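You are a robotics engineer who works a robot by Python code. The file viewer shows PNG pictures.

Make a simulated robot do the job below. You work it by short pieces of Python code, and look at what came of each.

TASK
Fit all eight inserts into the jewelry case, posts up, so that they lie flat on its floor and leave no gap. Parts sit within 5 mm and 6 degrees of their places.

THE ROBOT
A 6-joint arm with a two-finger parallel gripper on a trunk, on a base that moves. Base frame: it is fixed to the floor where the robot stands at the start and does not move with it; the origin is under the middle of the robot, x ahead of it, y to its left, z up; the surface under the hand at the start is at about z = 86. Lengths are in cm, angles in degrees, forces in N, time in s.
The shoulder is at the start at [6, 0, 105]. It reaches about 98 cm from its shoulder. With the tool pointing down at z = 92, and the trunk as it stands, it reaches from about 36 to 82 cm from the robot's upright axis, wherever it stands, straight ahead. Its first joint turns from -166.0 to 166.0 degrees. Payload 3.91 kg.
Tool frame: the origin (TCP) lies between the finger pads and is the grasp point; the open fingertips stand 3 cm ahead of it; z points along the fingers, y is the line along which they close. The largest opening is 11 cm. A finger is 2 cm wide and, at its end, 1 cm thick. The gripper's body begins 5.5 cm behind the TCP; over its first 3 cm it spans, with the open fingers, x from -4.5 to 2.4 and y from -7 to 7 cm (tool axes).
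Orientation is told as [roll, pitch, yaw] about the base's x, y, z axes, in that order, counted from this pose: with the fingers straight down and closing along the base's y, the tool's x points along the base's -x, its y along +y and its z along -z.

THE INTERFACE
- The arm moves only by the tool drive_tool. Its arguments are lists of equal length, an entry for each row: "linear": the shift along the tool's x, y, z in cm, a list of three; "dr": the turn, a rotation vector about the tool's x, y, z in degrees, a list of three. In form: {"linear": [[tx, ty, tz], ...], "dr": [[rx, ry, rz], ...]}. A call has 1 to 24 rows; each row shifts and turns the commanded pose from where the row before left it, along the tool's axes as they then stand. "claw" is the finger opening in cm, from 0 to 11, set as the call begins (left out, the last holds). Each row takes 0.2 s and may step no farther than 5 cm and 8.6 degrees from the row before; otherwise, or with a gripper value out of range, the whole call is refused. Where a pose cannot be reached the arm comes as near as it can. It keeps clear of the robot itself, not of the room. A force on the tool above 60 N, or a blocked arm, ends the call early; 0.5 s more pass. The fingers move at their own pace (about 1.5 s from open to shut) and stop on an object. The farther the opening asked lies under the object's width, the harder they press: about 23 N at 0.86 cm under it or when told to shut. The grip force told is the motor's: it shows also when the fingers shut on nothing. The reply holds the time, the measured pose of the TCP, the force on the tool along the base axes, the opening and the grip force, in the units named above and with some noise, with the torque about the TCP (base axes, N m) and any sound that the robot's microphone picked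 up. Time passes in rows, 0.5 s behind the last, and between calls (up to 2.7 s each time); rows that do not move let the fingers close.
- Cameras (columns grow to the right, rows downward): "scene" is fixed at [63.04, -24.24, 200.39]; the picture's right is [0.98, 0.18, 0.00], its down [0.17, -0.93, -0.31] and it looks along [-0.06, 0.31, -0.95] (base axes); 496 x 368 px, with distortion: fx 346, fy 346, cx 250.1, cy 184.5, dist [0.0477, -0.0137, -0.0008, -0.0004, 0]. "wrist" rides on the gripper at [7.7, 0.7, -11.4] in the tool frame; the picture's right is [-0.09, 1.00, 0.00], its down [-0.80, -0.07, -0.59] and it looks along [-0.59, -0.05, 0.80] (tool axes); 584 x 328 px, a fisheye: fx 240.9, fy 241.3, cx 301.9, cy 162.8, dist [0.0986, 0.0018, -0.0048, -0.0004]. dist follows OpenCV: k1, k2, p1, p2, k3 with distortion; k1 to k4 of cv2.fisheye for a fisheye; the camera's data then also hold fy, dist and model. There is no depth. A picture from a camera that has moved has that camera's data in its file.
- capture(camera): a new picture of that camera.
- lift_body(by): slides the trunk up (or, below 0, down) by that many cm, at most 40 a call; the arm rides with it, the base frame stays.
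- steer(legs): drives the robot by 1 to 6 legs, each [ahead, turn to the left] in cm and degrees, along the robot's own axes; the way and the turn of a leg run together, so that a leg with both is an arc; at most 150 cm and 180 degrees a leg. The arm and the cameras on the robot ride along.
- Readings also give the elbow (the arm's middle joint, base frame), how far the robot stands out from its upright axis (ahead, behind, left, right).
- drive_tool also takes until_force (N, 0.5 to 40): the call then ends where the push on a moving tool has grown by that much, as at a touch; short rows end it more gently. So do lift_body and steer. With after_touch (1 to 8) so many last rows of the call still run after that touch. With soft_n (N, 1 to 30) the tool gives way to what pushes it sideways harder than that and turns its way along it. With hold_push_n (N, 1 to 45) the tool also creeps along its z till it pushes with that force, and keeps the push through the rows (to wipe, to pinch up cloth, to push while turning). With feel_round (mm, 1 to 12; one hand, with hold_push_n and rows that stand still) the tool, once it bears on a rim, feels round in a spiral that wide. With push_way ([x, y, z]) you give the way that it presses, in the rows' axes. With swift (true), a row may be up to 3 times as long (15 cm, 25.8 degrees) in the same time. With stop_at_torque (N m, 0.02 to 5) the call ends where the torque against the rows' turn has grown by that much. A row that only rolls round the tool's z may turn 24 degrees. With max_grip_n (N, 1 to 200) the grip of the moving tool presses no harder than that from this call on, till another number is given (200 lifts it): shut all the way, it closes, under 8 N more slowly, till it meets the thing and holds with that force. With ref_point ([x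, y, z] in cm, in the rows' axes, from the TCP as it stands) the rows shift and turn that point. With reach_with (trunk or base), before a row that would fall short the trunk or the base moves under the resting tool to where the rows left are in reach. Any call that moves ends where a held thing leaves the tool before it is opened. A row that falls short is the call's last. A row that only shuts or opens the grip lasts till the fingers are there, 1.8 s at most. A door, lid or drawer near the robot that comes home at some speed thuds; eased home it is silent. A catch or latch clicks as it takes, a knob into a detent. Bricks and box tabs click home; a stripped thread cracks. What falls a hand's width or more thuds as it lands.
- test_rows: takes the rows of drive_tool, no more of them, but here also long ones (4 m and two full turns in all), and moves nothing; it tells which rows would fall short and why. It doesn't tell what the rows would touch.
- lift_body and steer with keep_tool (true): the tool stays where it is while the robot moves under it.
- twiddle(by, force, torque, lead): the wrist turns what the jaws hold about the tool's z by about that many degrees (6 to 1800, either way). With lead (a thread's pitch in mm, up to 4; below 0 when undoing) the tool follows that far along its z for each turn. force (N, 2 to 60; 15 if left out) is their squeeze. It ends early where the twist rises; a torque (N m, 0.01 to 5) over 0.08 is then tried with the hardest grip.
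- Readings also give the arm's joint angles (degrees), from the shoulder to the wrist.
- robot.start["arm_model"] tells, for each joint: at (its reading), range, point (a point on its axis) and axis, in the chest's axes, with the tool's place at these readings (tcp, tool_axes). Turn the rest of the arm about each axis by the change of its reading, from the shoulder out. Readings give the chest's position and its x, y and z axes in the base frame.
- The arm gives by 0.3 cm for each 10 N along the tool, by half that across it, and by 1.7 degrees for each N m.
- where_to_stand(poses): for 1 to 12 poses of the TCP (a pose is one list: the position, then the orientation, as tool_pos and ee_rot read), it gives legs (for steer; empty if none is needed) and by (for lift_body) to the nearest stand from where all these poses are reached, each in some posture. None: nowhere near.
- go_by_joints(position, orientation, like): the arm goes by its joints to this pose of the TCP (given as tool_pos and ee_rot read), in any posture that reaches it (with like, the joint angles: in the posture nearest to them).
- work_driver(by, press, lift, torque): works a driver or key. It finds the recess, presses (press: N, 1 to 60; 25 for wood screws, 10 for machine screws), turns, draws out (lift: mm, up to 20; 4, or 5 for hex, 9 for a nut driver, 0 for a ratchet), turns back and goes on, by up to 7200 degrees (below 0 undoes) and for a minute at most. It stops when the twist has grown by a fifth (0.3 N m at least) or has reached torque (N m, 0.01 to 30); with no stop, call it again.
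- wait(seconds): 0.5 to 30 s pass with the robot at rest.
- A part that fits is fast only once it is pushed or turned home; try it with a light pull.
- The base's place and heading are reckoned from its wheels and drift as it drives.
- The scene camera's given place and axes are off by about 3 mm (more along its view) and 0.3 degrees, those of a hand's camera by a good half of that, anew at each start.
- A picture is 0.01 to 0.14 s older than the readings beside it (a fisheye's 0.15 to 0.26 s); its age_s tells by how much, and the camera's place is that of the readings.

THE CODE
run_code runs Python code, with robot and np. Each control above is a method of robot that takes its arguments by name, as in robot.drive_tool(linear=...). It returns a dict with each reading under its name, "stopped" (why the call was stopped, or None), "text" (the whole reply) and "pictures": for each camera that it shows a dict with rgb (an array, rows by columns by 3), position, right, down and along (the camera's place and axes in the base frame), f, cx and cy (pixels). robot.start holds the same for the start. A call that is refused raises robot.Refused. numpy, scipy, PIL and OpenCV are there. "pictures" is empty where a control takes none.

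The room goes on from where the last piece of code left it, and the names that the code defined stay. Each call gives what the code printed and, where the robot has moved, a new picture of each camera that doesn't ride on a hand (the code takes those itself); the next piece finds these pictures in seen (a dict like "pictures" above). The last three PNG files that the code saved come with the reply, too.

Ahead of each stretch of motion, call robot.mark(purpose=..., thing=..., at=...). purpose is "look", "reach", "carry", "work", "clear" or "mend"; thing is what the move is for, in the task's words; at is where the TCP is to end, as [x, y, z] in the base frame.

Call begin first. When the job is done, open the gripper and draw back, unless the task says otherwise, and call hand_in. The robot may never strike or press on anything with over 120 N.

Request:
begin()

```text
The code runs in /workdir/runs/start0.
time_s: 0.0
tool_pos: [42.84, 2.31, 120.13]
ee_rot: [0.1, 0.0, 0.1]
ft_force: [-0.5, 0.3, -0.5]
moment: [-0.01, -0.02, 0.0]
gripper_width: 10.99
grip_force: 0.0
joint angles: [-3.6, -5.4, 0.0, 108.1, 0.0, 77.3, 3.6]
elbow: [6.03, -0.06, 145.25]
trunk travel left (down, up): [-47.5, 13.5]
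robot x, y, heading: [-0.25, -0.24, 0.1]
stands out: [47.4, 26.0, 26.3, 26.3]
chest position: [-0.03, -0.02, 105.02]
chest axes: [[1.0, 0.0, 0.0], [0.0, 1.0, 0.0], [0.0, 0.0, 1.0]]
at 0 s; pictures: scene
```

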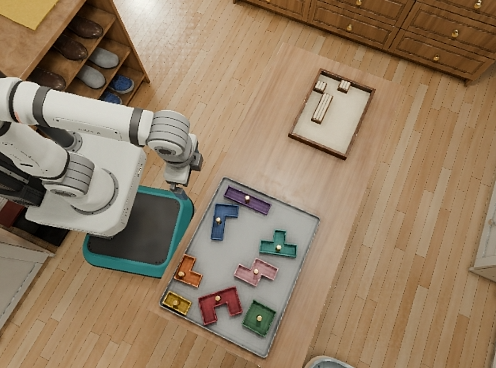

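```python
import numpy as np, cv2
from PIL import Image
print(robot.start.keys())
print(robot.start['text'])
print(robot.start['arm_model'])
sc=robot.start['pictures']['scene']
print({k:v for k,v in sc.items() if k!='rgb'})
r=robot.capture(camera='wrist')
print(r['text'])
w=r['pictures']['wrist']
print({k:v for k,v in w.items() if k!='rgb'})
Image.fromarray(w['rgb']).resize((1168,656),Image.LANCZOS).save('w.png')
ims=[robot.capture(camera='scene')['pictures']['scene']['rgb'].astype(float) for i in range(12)]
avg=np.mean(ims,0)
a=Image.fromarray(avg.astype(np.uint8))
a.crop((150,165,330,368)).resize((1080,1218),Image.LANCZOS).save('tray.png')
a.crop((275,55,390,170)).resize((1035,1035),Image.LANCZOS).save('case.png')
```

```text
dict_keys(['stopped', 'text', 'time_s', 'tool_pos', 'ee_rot', 'ft_force', 'moment', 'gripper_width', 'grip_force', 'joint angles', 'elbow', 'trunk travel left (down, up)', 'robot x, y, heading', 'stands out', 'chest position', 'chest axes', 'pictures', 'arm_model'])
time_s: 0.0
tool_pos: [42.84, 2.31, 120.13]
ee_rot: [0.1, 0.0, 0.1]
ft_force: [-0.5, 0.3, -0.5]
moment: [-0.01, -0.02, 0.0]
gripper_width: 10.99
grip_force: 0.0
joint angles: [-3.6, -5.4, 0.0, 108.1, 0.0, 77.3, 3.6]
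elbow: [6.03, -0.06, 145.25]
trunk travel left (down, up): [-47.5, 13.5]
robot x, y, heading: [-0.25, -0.24, 0.1]
stands out: [47.4, 26.0, 26.3, 26.3]
chest position: [-0.03, -0.02, 105.02]
chest axes: [[1.0, 0.0, 0.0], [0.0, 1.0, 0.0], [0.0, 0.0, 1.0]]
{'at': [-3.6, -5.37, 0.0, 108.07, -0.01, 77.29, 3.61], 'range': [[-164.0, 164.0], [-84.0, 118.0], [0.0, 0.0], [2.0, 147.0], [-164.0, 164.0], [-115.0, 115.0], [-172.0, 172.0]], 'point': [[6.0, 0.0, -15.98], [6.0, 0.0, 0.02], [4.87, -0.07, 11.96], [6.02, 0.0, 40.19], [18.37, 0.78, 41.28], [42.87, 2.32, 35.75], [42.87, 2.32, 28.75]], 'axis': [[0.0, 0.0, -1.0], [-0.0629, 0.998, 0.0], [0.0, 0.0, 0.0], [-0.0629, 0.998, 0.0], [0.9736, 0.0613, -0.2198], [-0.0629, 0.998, -0.0001], [0.0001, -0.0001, -1.0]], 'slides': [False, False, False, False, False, False, False], 'tcp': [42.87, 2.32, 15.25], 'tool_axes': [[-1.0, 0.0001, -0.0001], [0.0001, 1.0, -0.0001], [0.0001, -0.0001, -1.0]]}
{'position': array([ 63.04, -24.24, 200.39]), 'right': array([0.9831, 0.1829, 0.    ]), 'down': array([ 0.1736, -0.9333, -0.3145]), 'along': array([-0.0575,  0.3092, -0.9493]), 'f': 346.0, 'cx': 250.1, 'cy': 184.5, 'fy': 346.0, 'dist': array([ 0.0477, -0.0137, -0.0008, -0.0004,  0.    ]), 'model': 'radial', 'age_s': 0.117}
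taken
{'position': array([ 35.22,   3.01, 131.69]), 'right': array([0.0873, 0.9962, 0.0011]), 'down': array([ 0.8008, -0.0709,  0.5947]), 'along': array([ 0.5925, -0.0511, -0.8039]), 'f': 240.9, 'cx': 301.9, 'cy': 162.8, 'fy': 241.3, 'dist': array([ 0.0986,  0.0018, -0.0048, -0.0004]), 'model': 'fisheye', 'age_s': 0.238}
at 0 s; pictures: w.png, tray.png, case.png
```

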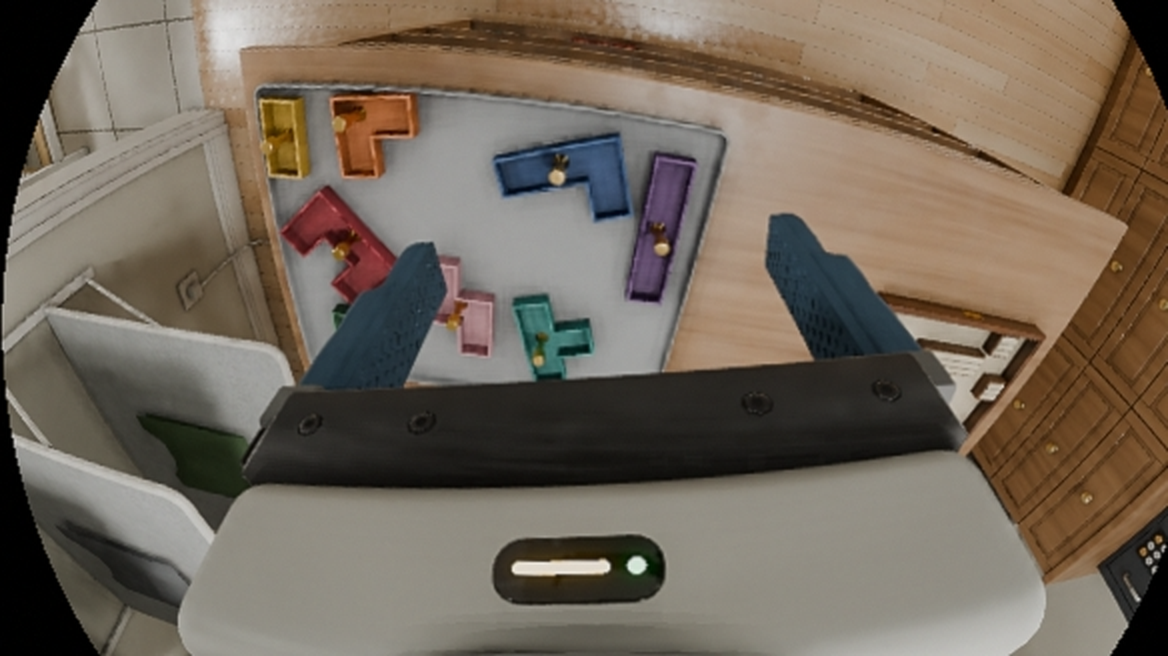

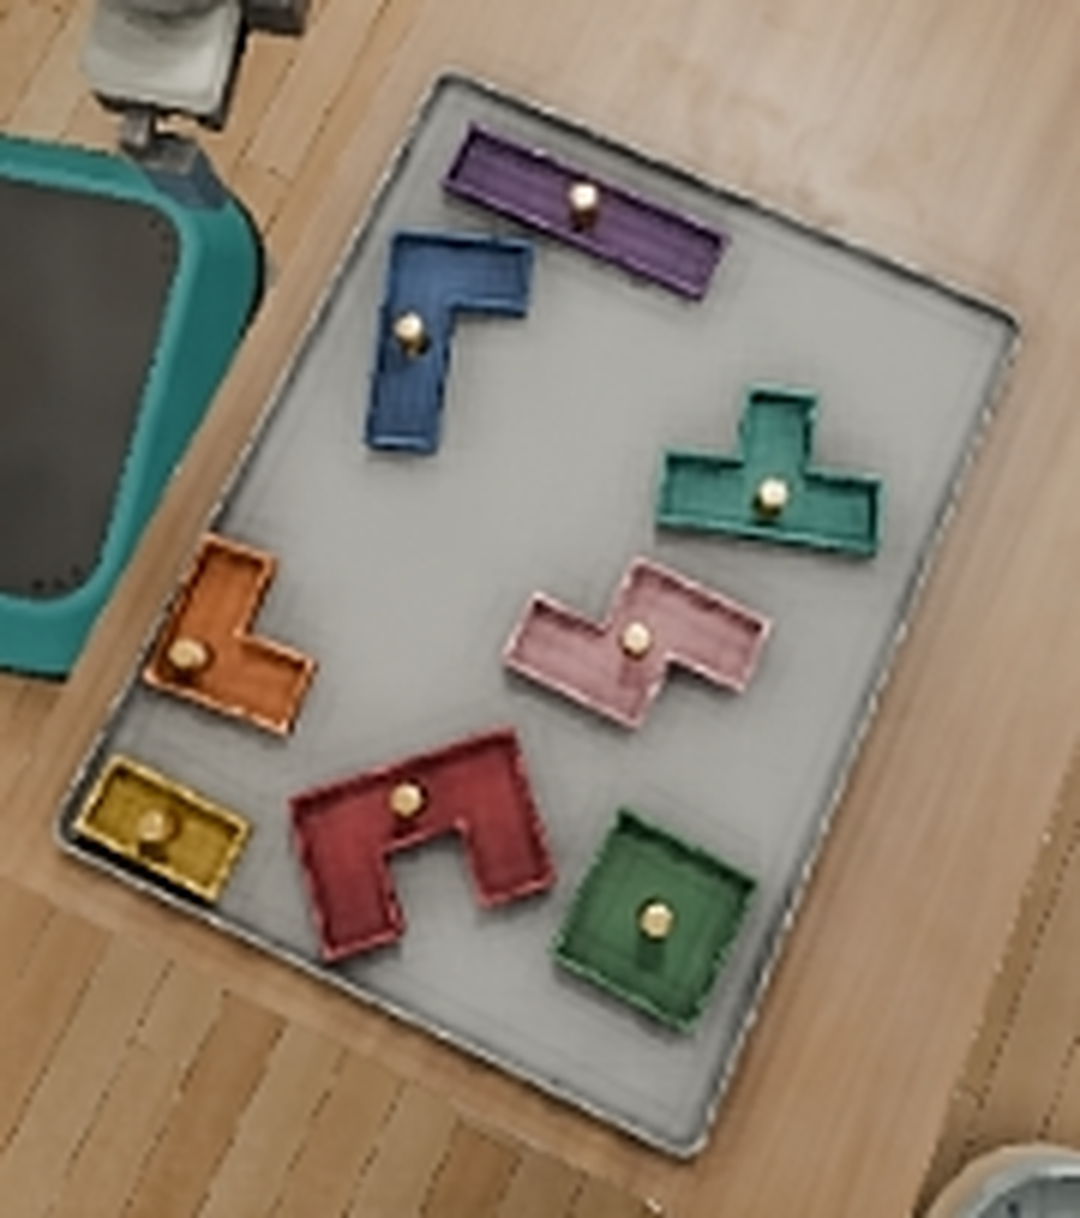

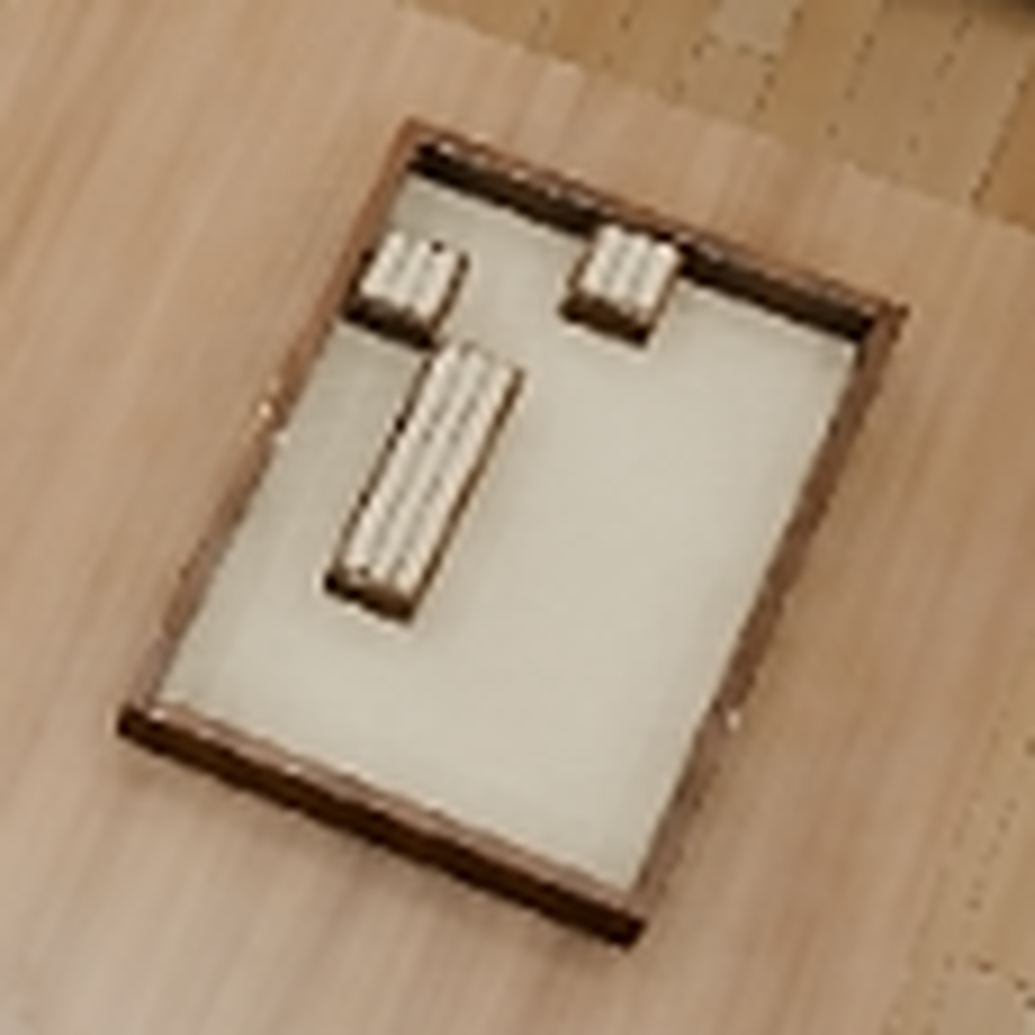

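```python
from scipy.spatial.transform import Rotation as Rot
from scipy.optimize import least_squares
from PIL import ImageDraw
def camR(c): 
    M=np.array([c['right'],c['down'],c['along']],float)
    u,s,vt=np.linalg.svd(M); return u@vt
def proj(c,P):
    P=np.asarray(P,float); sh=P.shape[:-1]
    X=(P.reshape(-1,3)-c['position'])@camR(c).T
    d=c['dist']
    if c['model']=='fisheye':
        r=np.hypot(X[:,0],X[:,1]); th=np.arctan2(r,X[:,2])
        td=th*(1+d[0]*th**2+d[1]*th**4+d[2]*th**6+d[3]*th**8)
        s=td/np.maximum(r,1e-9); x=X[:,0]*s;y=X[:,1]*s
    else:
        a=X[:,0]/X[:,2];b=X[:,1]/X[:,2];r2=a*a+b*b
        k=1+d[0]*r2+d[1]*r2**2+d[4]*r2**3
        x=a*k+2*d[2]*a*b+d[3]*(r2+2*a*a); y=b*k+d[2]*(r2+2*b*b)+2*d[3]*a*b
    return np.stack([c['f']*x+c['cx'],c['fy']*y+c['cy']],-1).reshape(sh+(2,))
def ray(c,uv):
    uv=np.asarray(uv,float).reshape(-1,2); d=c['dist']
    K=np.array([[c['f'],0,c['cx']],[0,c['fy'],c['cy']],[0,0,1]])
    if c['model']=='fisheye':
        x=(uv[:,0]-c['cx'])/c['f'];y=(uv[:,1]-c['cy'])/c['fy'];td=np.hypot(x,y);th=td.copy()
        for i in range(30): th=td/(1+d[0]*th**2+d[1]*th**4+d[2]*th**6+d[3]*th**8)
        s=np.sin(th)/np.maximum(td,1e-9); v=np.stack([x*s,y*s,np.cos(th)],-1)
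    else:
        n=cv2.undistortPoints(uv.reshape(-1,1,2),K,np.array(d)).reshape(-1,2); v=np.c_[n,np.ones(len(n))]
    v=v@camR(c); return v/np.linalg.norm(v,axis=1,keepdims=True)
def onz(c,uv,z):
    v=ray(c,uv); t=(z-c['position'][2])/v[:,2]; return c['position']+v*t[:,None]
def tri(obs):
    A=np.zeros((3,3));b=np.zeros(3)
    for c,uv in obs:
        v=ray(c,uv)[0];M=np.eye(3)-np.outer(v,v);A+=M;b+=M@c['position']
    P=np.linalg.solve(A,b); return P,[np.round(proj(c,P)-uv,2) for c,uv in obs]
def rect(c,img,x0,x1,y0,y1,z,ppc=20,grid=True):
    xs=x0+(np.arange(int((x1-x0)*ppc))+.5)/ppc; ys=y1-(np.arange(int((y1-y0)*ppc))+.5)/ppc
    X,Y=np.meshgrid(xs,ys); uv=proj(c,np.stack([X,Y,X*0+z],-1)).astype(np.float32)
    o=cv2.remap(np.clip(img,0,255).astype(np.float32),uv[...,0],uv[...,1],cv2.INTER_CUBIC)
    im=Image.fromarray(np.clip(o,0,255).astype(np.uint8))
    if grid:
        d=ImageDraw.Draw(im)
        for x in range(int(np.ceil(x0/5)*5),int(x1)+1,5):
            d.text(((x-x0)*ppc+2,2),str(x),fill=(255,0,0))
            for y in range(int(np.ceil(y0/5)*5),int(y1)+1,5):
                px,py=(x-x0)*ppc,(y1-y)*ppc
                d.line([px-3,py,px+3,py],fill=(255,0,0));d.line([px,py-3,px,py+3],fill=(255,0,0))
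        for y in range(int(np.ceil(y0/5)*5),int(y1)+1,5): d.text((2,(y1-y)*ppc),str(y),fill=(255,0,0))
    return im
savg=avg
w0=w; w0avg=np.mean([robot.capture(camera='wrist')['pictures']['wrist']['rgb'].astype(float) for i in range(8)],0)
rect(sc,savg,25,85,-50,20,88.5,16).save('a.png')
rect(w0,w0avg,25,85,-50,20,88.5,16).save('b.png')
rect(sc,savg,60,100,20,65,88.5,24).save('c.png')
# posts
S=lambda p:(150+p[0]/6-.5,165+p[1]/6-.5); W=lambda p:(p[0]/2-.5,p[1]/2-.5)
for n,a,b in [('purple',(584,196),(661,247)),('blue',(408,326),(557,177)),('teal',(773,492),(539,362)),('orange',(187,655),(340,124)),('red',(406,797),(339,253)),('yellow',(154,826),(269,146))]:
    print(n,tri([(sc,S(a)),(w0,W(b))]))
```

```text
purple (array([56.15525273,  6.60016722, 91.53236462]), [array([-0.18,  0.34]), array([0.64, 0.22])])
blue (array([48.36088302, -2.18776697, 92.01010482]), [array([ 0.02, -0.02]), array([-0.05, -0.03])])
teal (array([68.86999839, -7.20552794, 91.6557614 ]), [array([ 0.11, -0.14]), array([-0.23, -0.1 ])])
orange (array([ 41.00247689, -20.66252622,  91.35698726]), [array([ 0.43, -0.14]), array([-0.56, -0.53])])
red (array([ 53.33539629, -25.34382029,  91.45992569]), [array([ 0.23, -0.12]), array([-0.3 , -0.21])])
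yellow (array([ 41.45191756, -28.86606963,  91.1962733 ]), [array([ 0.6 , -0.17]), array([-0.69, -0.65])])
at 0 s; pictures: a.png, b.png, c.png
```

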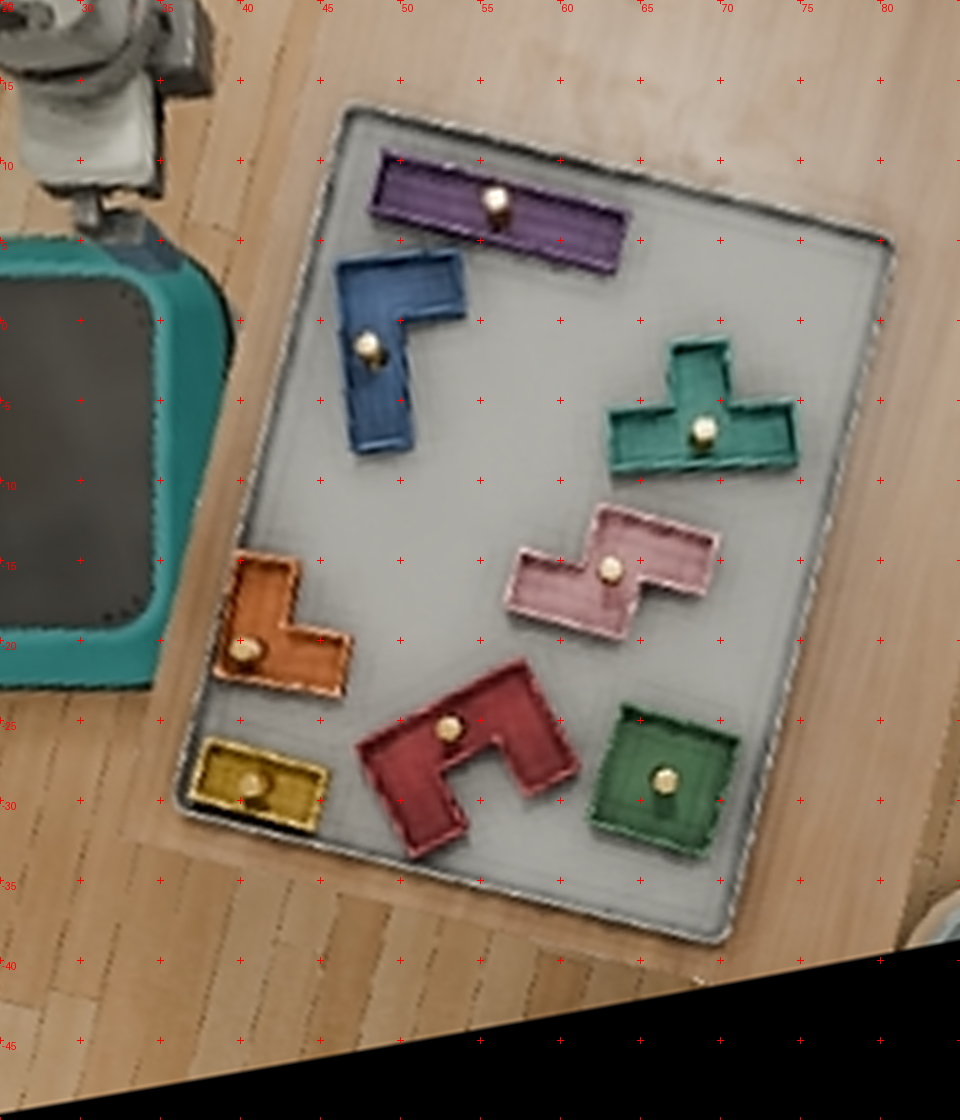

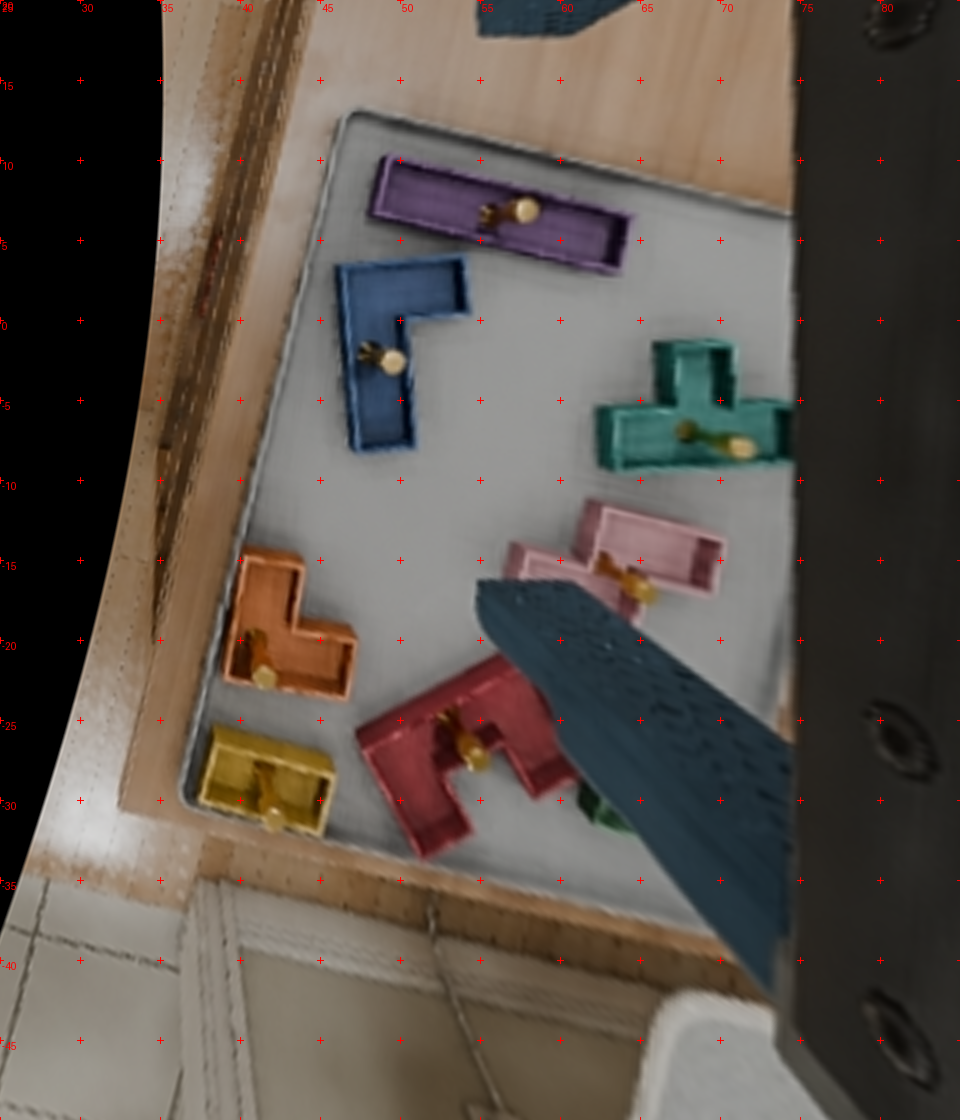

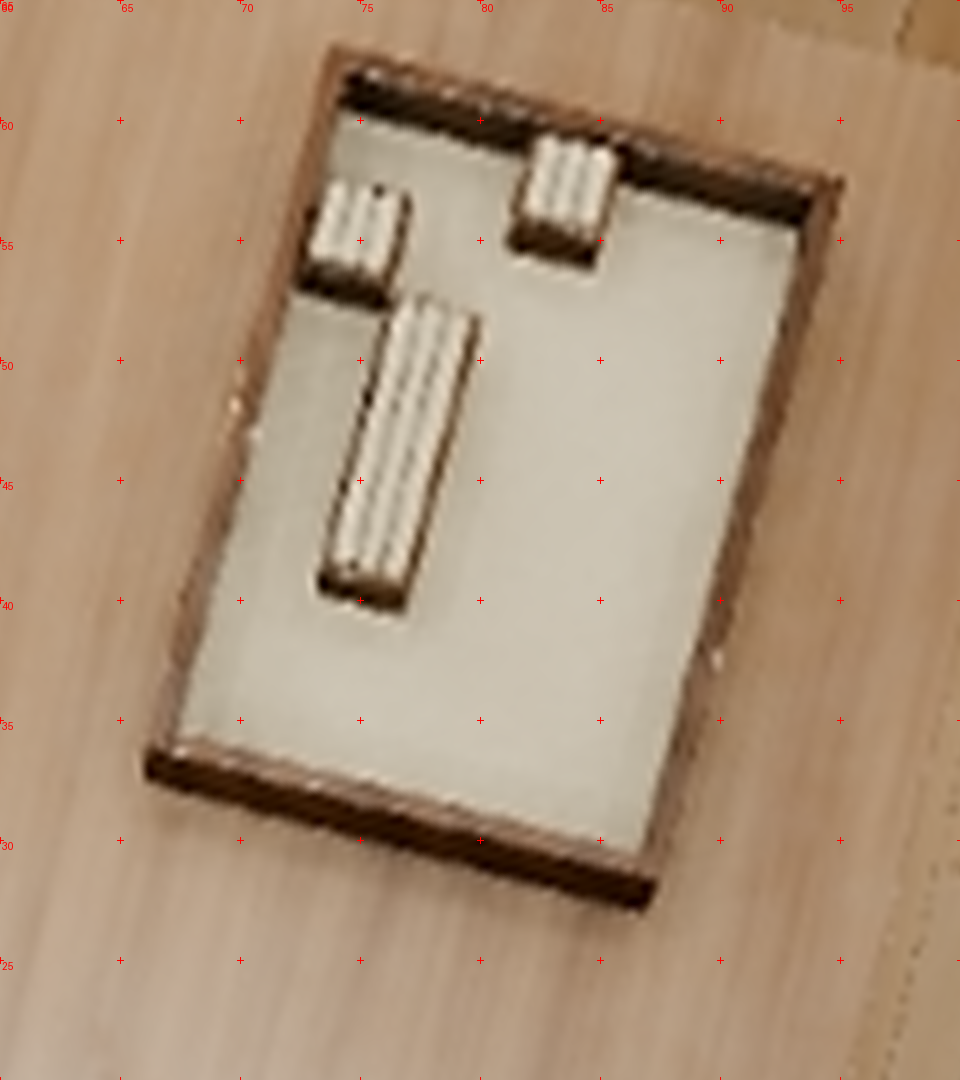

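```python
rect(sc,savg,-60,140,-70,130,28,5).save('a.png')
rect(sc,savg,-20,120,-50,90,86,7).save('b.png')
# pieces: cells (x right,y up), post position in cell coords, approx pose (post xy, angle)
PC={'purple':([(0,0),(1,0),(2,0),(3,0)],(1.5,0),(56.2,6.6,-14.5)),
'blue':([(0,0),(0,1),(0,2),(1,2)],(0,1),(48.3,-2.2,4.5)),
'teal':([(0,0),(1,0),(2,0),(1,1)],(1,0),(68.9,-7.2,3)),
'pink':([(0,0),(1,0),(1,1),(2,1)],(1,.5),(63.2,-15.7,-14)),
'green':([(0,0),(1,0),(0,1),(1,1)],(.5,.5),(66.5,-28.8,-17)),
'red':([(0,0),(0,1),(1,1),(2,1),(2,0)],(1,1),(53.3,-25.4,27.5)),
'orange':([(0,0),(1,0),(0,1)],(0,0),(41,-20.6,-9)),
'yellow':([(0,0),(1,0)],(.5,0),(41.4,-28.9,-13))}
blocked={(2,6),(0,5),(1,4),(1,3),(1,2)}
free={(i,j) for i in range(5) for j in range(7)}-blocked
def rk(p,k):
    x,y=p
    for _ in range(k%4): x,y=-y,x
    return (x,y)
PL={}
for n,(cells,post,_) in PC.items():
    d={}
    for k in range(4):
        cs=[rk(c,k) for c in cells];p=rk(post,k)
        for a in range(-4,9):
            for b in range(-4,11):
                s=frozenset((x+a,y+b) for x,y in cs)
                if s<=free: d.setdefault(s,[]).append((k,(p[0]+a,p[1]+b)))
    PL[n]=d
sols=[]
def solve(rem,left,cur):
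    if not rem: sols.append(dict(cur));return
    c=min(rem)
    for n in left:
        for s in PL[n]:
            if c in s and s<=rem:
                cur[n]=s;solve(rem-s,left-{n},cur);del cur[n]
solve(frozenset(free),set(PC),{})
print(len(sols))
L={'purple':'I','blue':'J','teal':'T','pink':'S','green':'O','red':'U','orange':'L','yellow':'D'}
for s in sols:
    for j in range(6,-1,-1): print(' '.join(next((L[n] for n in s if (i,j) in s[n]),'#') for i in range(5)))
    print({n:PL[n][s[n]] for n in s});print()
```

```text
1
L L # U U
# L J J U
I # J U U
I # J O O
I # S O O
I T S S D
T T T S D
{'teal': [(0, (1, 0))], 'purple': [(1, (0, 2.5)), (3, (0, 2.5))], 'orange': [(2, (1, 6))], 'pink': [(1, (2.5, 1)), (3, (2.5, 1))], 'blue': [(0, (2, 4))], 'green': [(0, (3.5, 2.5)), (1, (3.5, 2.5)), (2, (3.5, 2.5)), (3, (3.5, 2.5))], 'red': [(3, (4, 5))], 'yellow': [(1, (4, 0.5)), (3, (4, 0.5))]}
at 0 s; pictures: a.png, b.png
```

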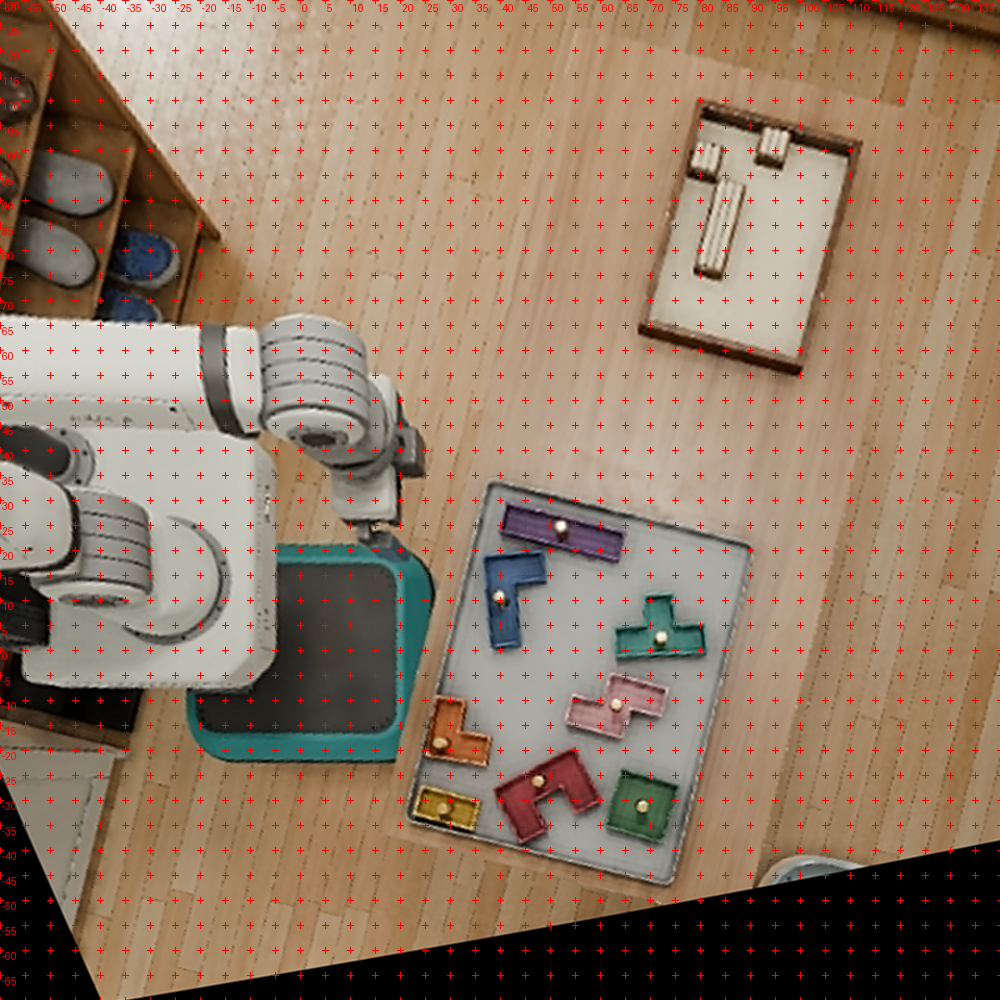

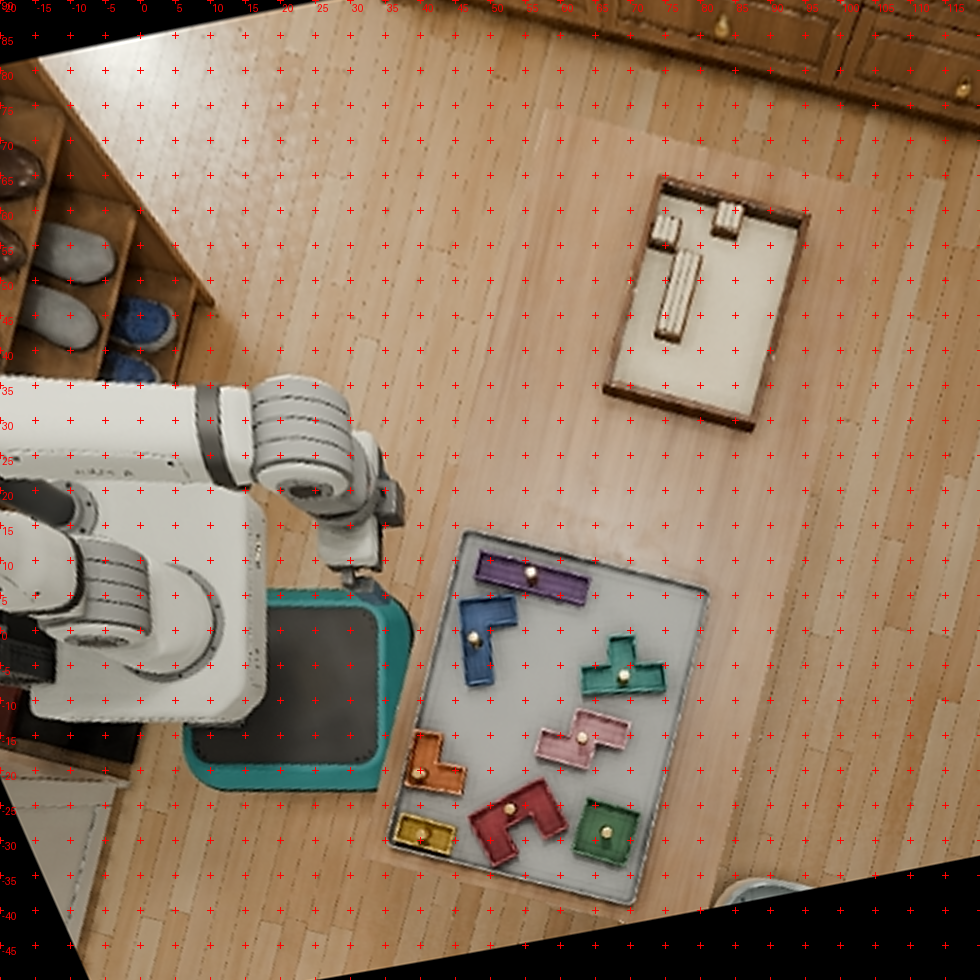

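```python
th0=np.radians(-13.8); eu=np.array([np.cos(th0),np.sin(th0)]); ev=np.array([-np.sin(th0),np.cos(th0)])
def uv_(P): return np.round([P[:2]@eu,P[:2]@ev],1)
for n,p,z in [('rack foot',(150,82),0),('rack foot2',(132,104),0),('cab foot',(57,252),0),('cab foot2',(30,320),0),('table corner',(153,311),86),('table far',(283,33),86),('dresser',(300,25),0),('dresser2',(460,85),0)]:
    P=onz(sc,p,z)[0];print(n,P.round(1),uv_(P))
print(uv_(onz(w0,W((242,48)),86)[0]),uv_(onz(w0,W((1126,228)),86)[0]),uv_(onz(w0,W((700,90)),86)[0]))
O=np.array([69.3,36.0])
SOL={'teal':(0,(1,0)),'purple':(1,(0,2.5)),'orange':(2,(1,6)),'pink':(1,(2.5,1)),'blue':(0,(2,4)),'green':(0,(3.5,2.5)),'red':(3,(4,5)),'yellow':(1,(4,.5))}
poses=[]
for n in ['green','yellow','red','purple']: poses.append([*PC[n][2][:2],92,0,0,0])
for n in ['red','orange','yellow','green']:
    p=O+4*(SOL[n][1][0]*eu+SOL[n][1][1]*ev); poses.append([*p,92,0,0,0]);poses.append([*p,100,0,0,0])
print(np.round(poses,1))
print(robot.where_to_stand(poses=[list(map(float,p)) for p in poses]))
Image.fromarray(savg.astype(np.uint8)).resize((1488,1104),Image.LANCZOS).save('a.png')
```

```text
rack foot [-28.3  99.9   0. ] [-51.3  90.3]
rack foot2 [-35.3  81.5   0. ] [-53.7  70.7]
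cab foot [-49.  -18.5   0. ] [-43.2 -29.7]
cab foot2 [-49.9 -54.7   0. ] [-35.4 -65.1]
table corner [ 34.2 -32.8  86. ] [ 41.1 -23.7]
table far [57.4 78.6 86. ] [37.  90.1]
dresser [ 64.  164.9   0. ] [ 22.8 175.4]
dresser2 [174.7 134.5   0. ] [137.6 172.2]
[ 38.9 -23.6] [39.1 85.5] [39.1 21. ]
[[ 66.5 -28.8  92.    0.    0.    0. ]
 [ 41.4 -28.9  92.    0.    0.    0. ]
 [ 53.3 -25.4  92.    0.    0.    0. ]
 [ 56.2   6.6  92.    0.    0.    0. ]
 [ 89.6  51.6  92.    0.    0.    0. ]
 [ 89.6  51.6 100.    0.    0.    0. ]
 [ 78.9  58.4  92.    0.    0.    0. ]
 [ 78.9  58.4 100.    0.    0.    0. ]
 [ 85.3  34.1  92.    0.    0.    0. ]
 [ 85.3  34.1 100.    0.    0.    0. ]
 [ 85.3  42.4  92.    0.    0.    0. ]
 [ 85.3  42.4 100.    0.    0.    0. ]]
{'stopped': None, 'text': 'legs: [[0.0, 63.4], [33.54, 0.0], [0.0, -78.4]]\nby: 10.0', 'legs': [[0.0, 63.4], [33.54, 0.0], [0.0, -78.4]], 'by': 10.0, 'pictures': {}}
at 0 s; pictures: scene, a.png
```

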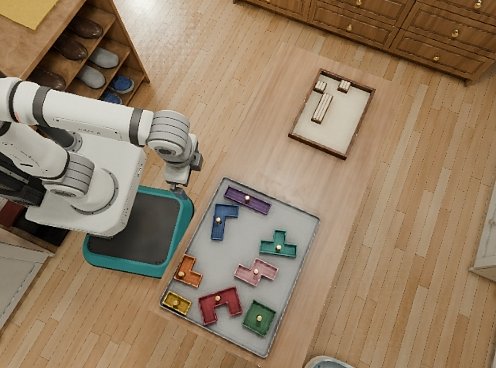

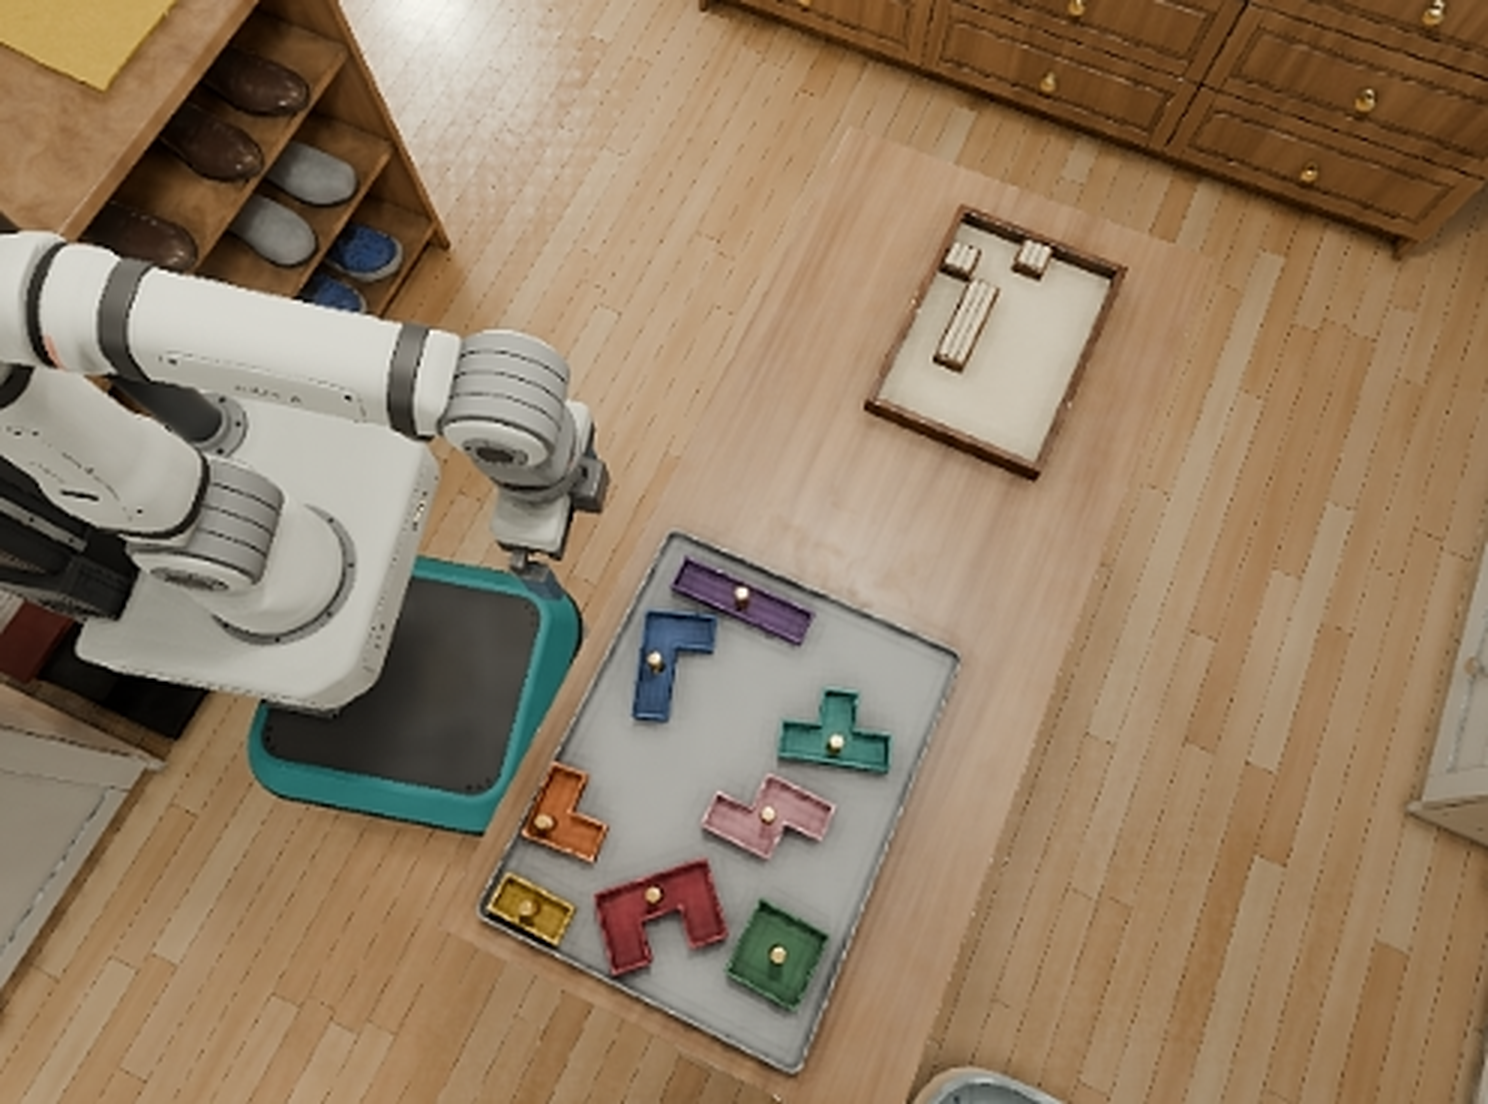

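```python
robot.mark(purpose='reach',thing='inserts on the tray (stand between tray and jewelry case)',at=[58.5,20.9,120.1])
r=robot.steer(legs=[[0,72],[25.2,0],[10.8,-85.8]])
print(r['text'])
def wcap(n=4):
    cs=[robot.capture(camera='wrist')['pictures']['wrist'] for i in range(n)]
    c=dict(cs[-1]); c['img']=np.mean([x['rgb'].astype(float) for x in cs],0)
    for k in ['position','right','down','along']: c[k]=np.mean([x[k] for x in cs],0)
    c['spread']=np.std([x['position'] for x in cs],0)
    return c
def show(c,name='w.png',s=2): Image.fromarray(c['img'].astype(np.uint8)).resize((584*s,328*s),Image.LANCZOS).save(name)
w1=wcap(8);show(w1);print({k:v for k,v in w1.items() if k not in('rgb','img')})
```

```text
time_s: 9.2
tool_pos: [59.3, 21.96, 120.21]
ee_rot: [0.1, 0.0, -14.3]
ft_force: [0.0, 0.4, -0.6]
moment: [0.04, 0.0, 0.03]
gripper_width: 10.99
grip_force: 0.0
joint angles: [-3.4, -5.4, 0.0, 108.1, 0.1, 77.3, 3.4]
elbow: [23.09, 28.72, 145.19]
trunk travel left (down, up): [-47.5, 13.5]
robot x, y, heading: [17.05, 30.45, -14.2]
stands out: [47.4, 26.0, 26.3, 26.3]
chest position: [17.34, 30.14, 105.0]
chest axes: [[0.9692, -0.2464, -0.0003], [0.2464, 0.9692, 0.0002], [0.0002, -0.0003, 1.0]]
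{'position': array([ 52.06,  24.4 , 131.56]), 'right': array([0.3312, 0.9435, 0.0011]), 'down': array([ 0.7592, -0.2672,  0.5935]), 'along': array([ 0.5603, -0.1957, -0.8048]), 'f': 240.9, 'cx': 301.9, 'cy': 162.8, 'fy': 241.3, 'dist': array([ 0.0986,  0.0018, -0.0048, -0.0004]), 'model': 'fisheye', 'age_s': 0.23, 'spread': array([0.00000000e+00, 3.55271368e-15, 2.84217094e-14])}
at 9 s; pictures: scene, w.png
```

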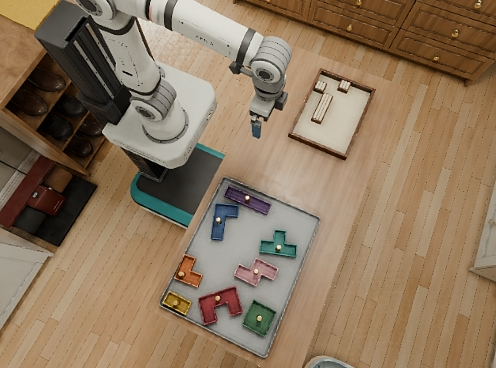

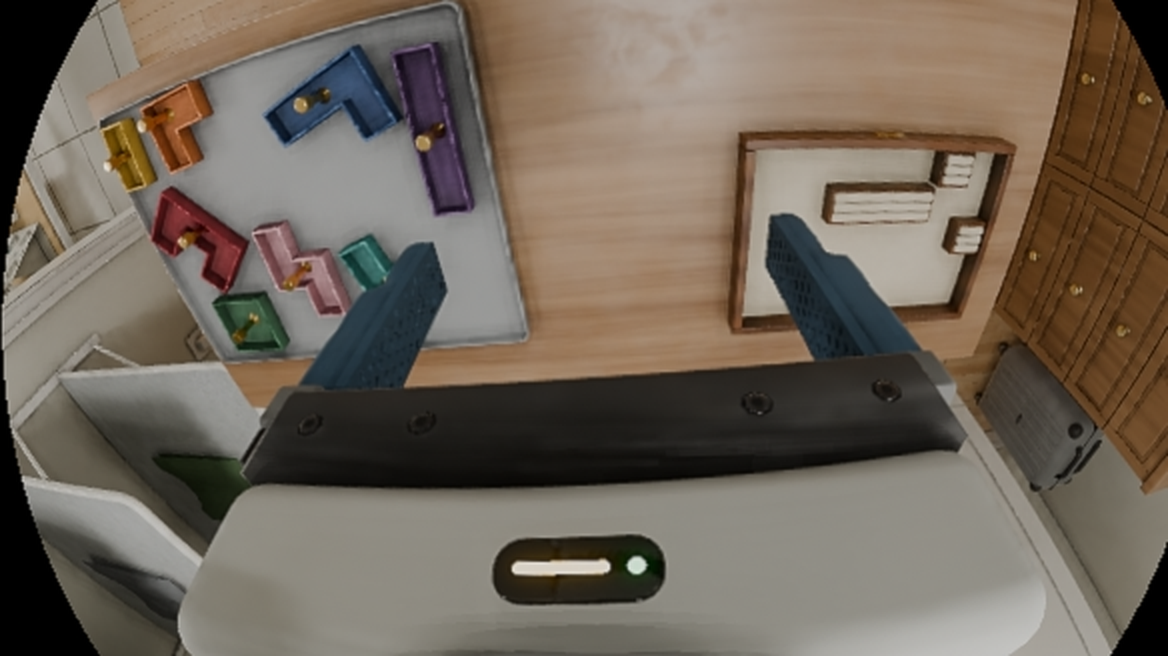

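```python
rect(w1,w1['img'],25,85,-50,20,88.5,16).save('b.png')
rect(w1,w1['img'],60,100,20,65,88.5,24).save('c.png')
Image.fromarray(w1['img'].astype(np.uint8)).crop((355,55,520,175)).resize((1320,960),Image.LANCZOS).save('a.png')
print({k:v for k,v in r.items() if k not in ('text','pictures')})
```

```text
{'stopped': None, 'time_s': 9.2, 'tool_pos': [59.3, 21.96, 120.21], 'ee_rot': [0.1, 0.0, -14.3], 'ft_force': [0.0, 0.4, -0.6], 'moment': [0.04, 0.0, 0.03], 'gripper_width': 10.99, 'grip_force': 0.0, 'joint angles': [-3.4, -5.4, 0.0, 108.1, 0.1, 77.3, 3.4], 'elbow': [23.09, 28.72, 145.19], 'trunk travel left (down, up)': [-47.5, 13.5], 'robot x, y, heading': [17.05, 30.45, -14.2], 'stands out': [47.4, 26.0, 26.3, 26.3], 'chest position': [17.34, 30.14, 105.0], 'chest axes': [[0.9692, -0.2464, -0.0003], [0.2464, 0.9692, 0.0002], [0.0002, -0.0003, 1.0]]}
at 9 s; pictures: b.png, c.png, a.png
```

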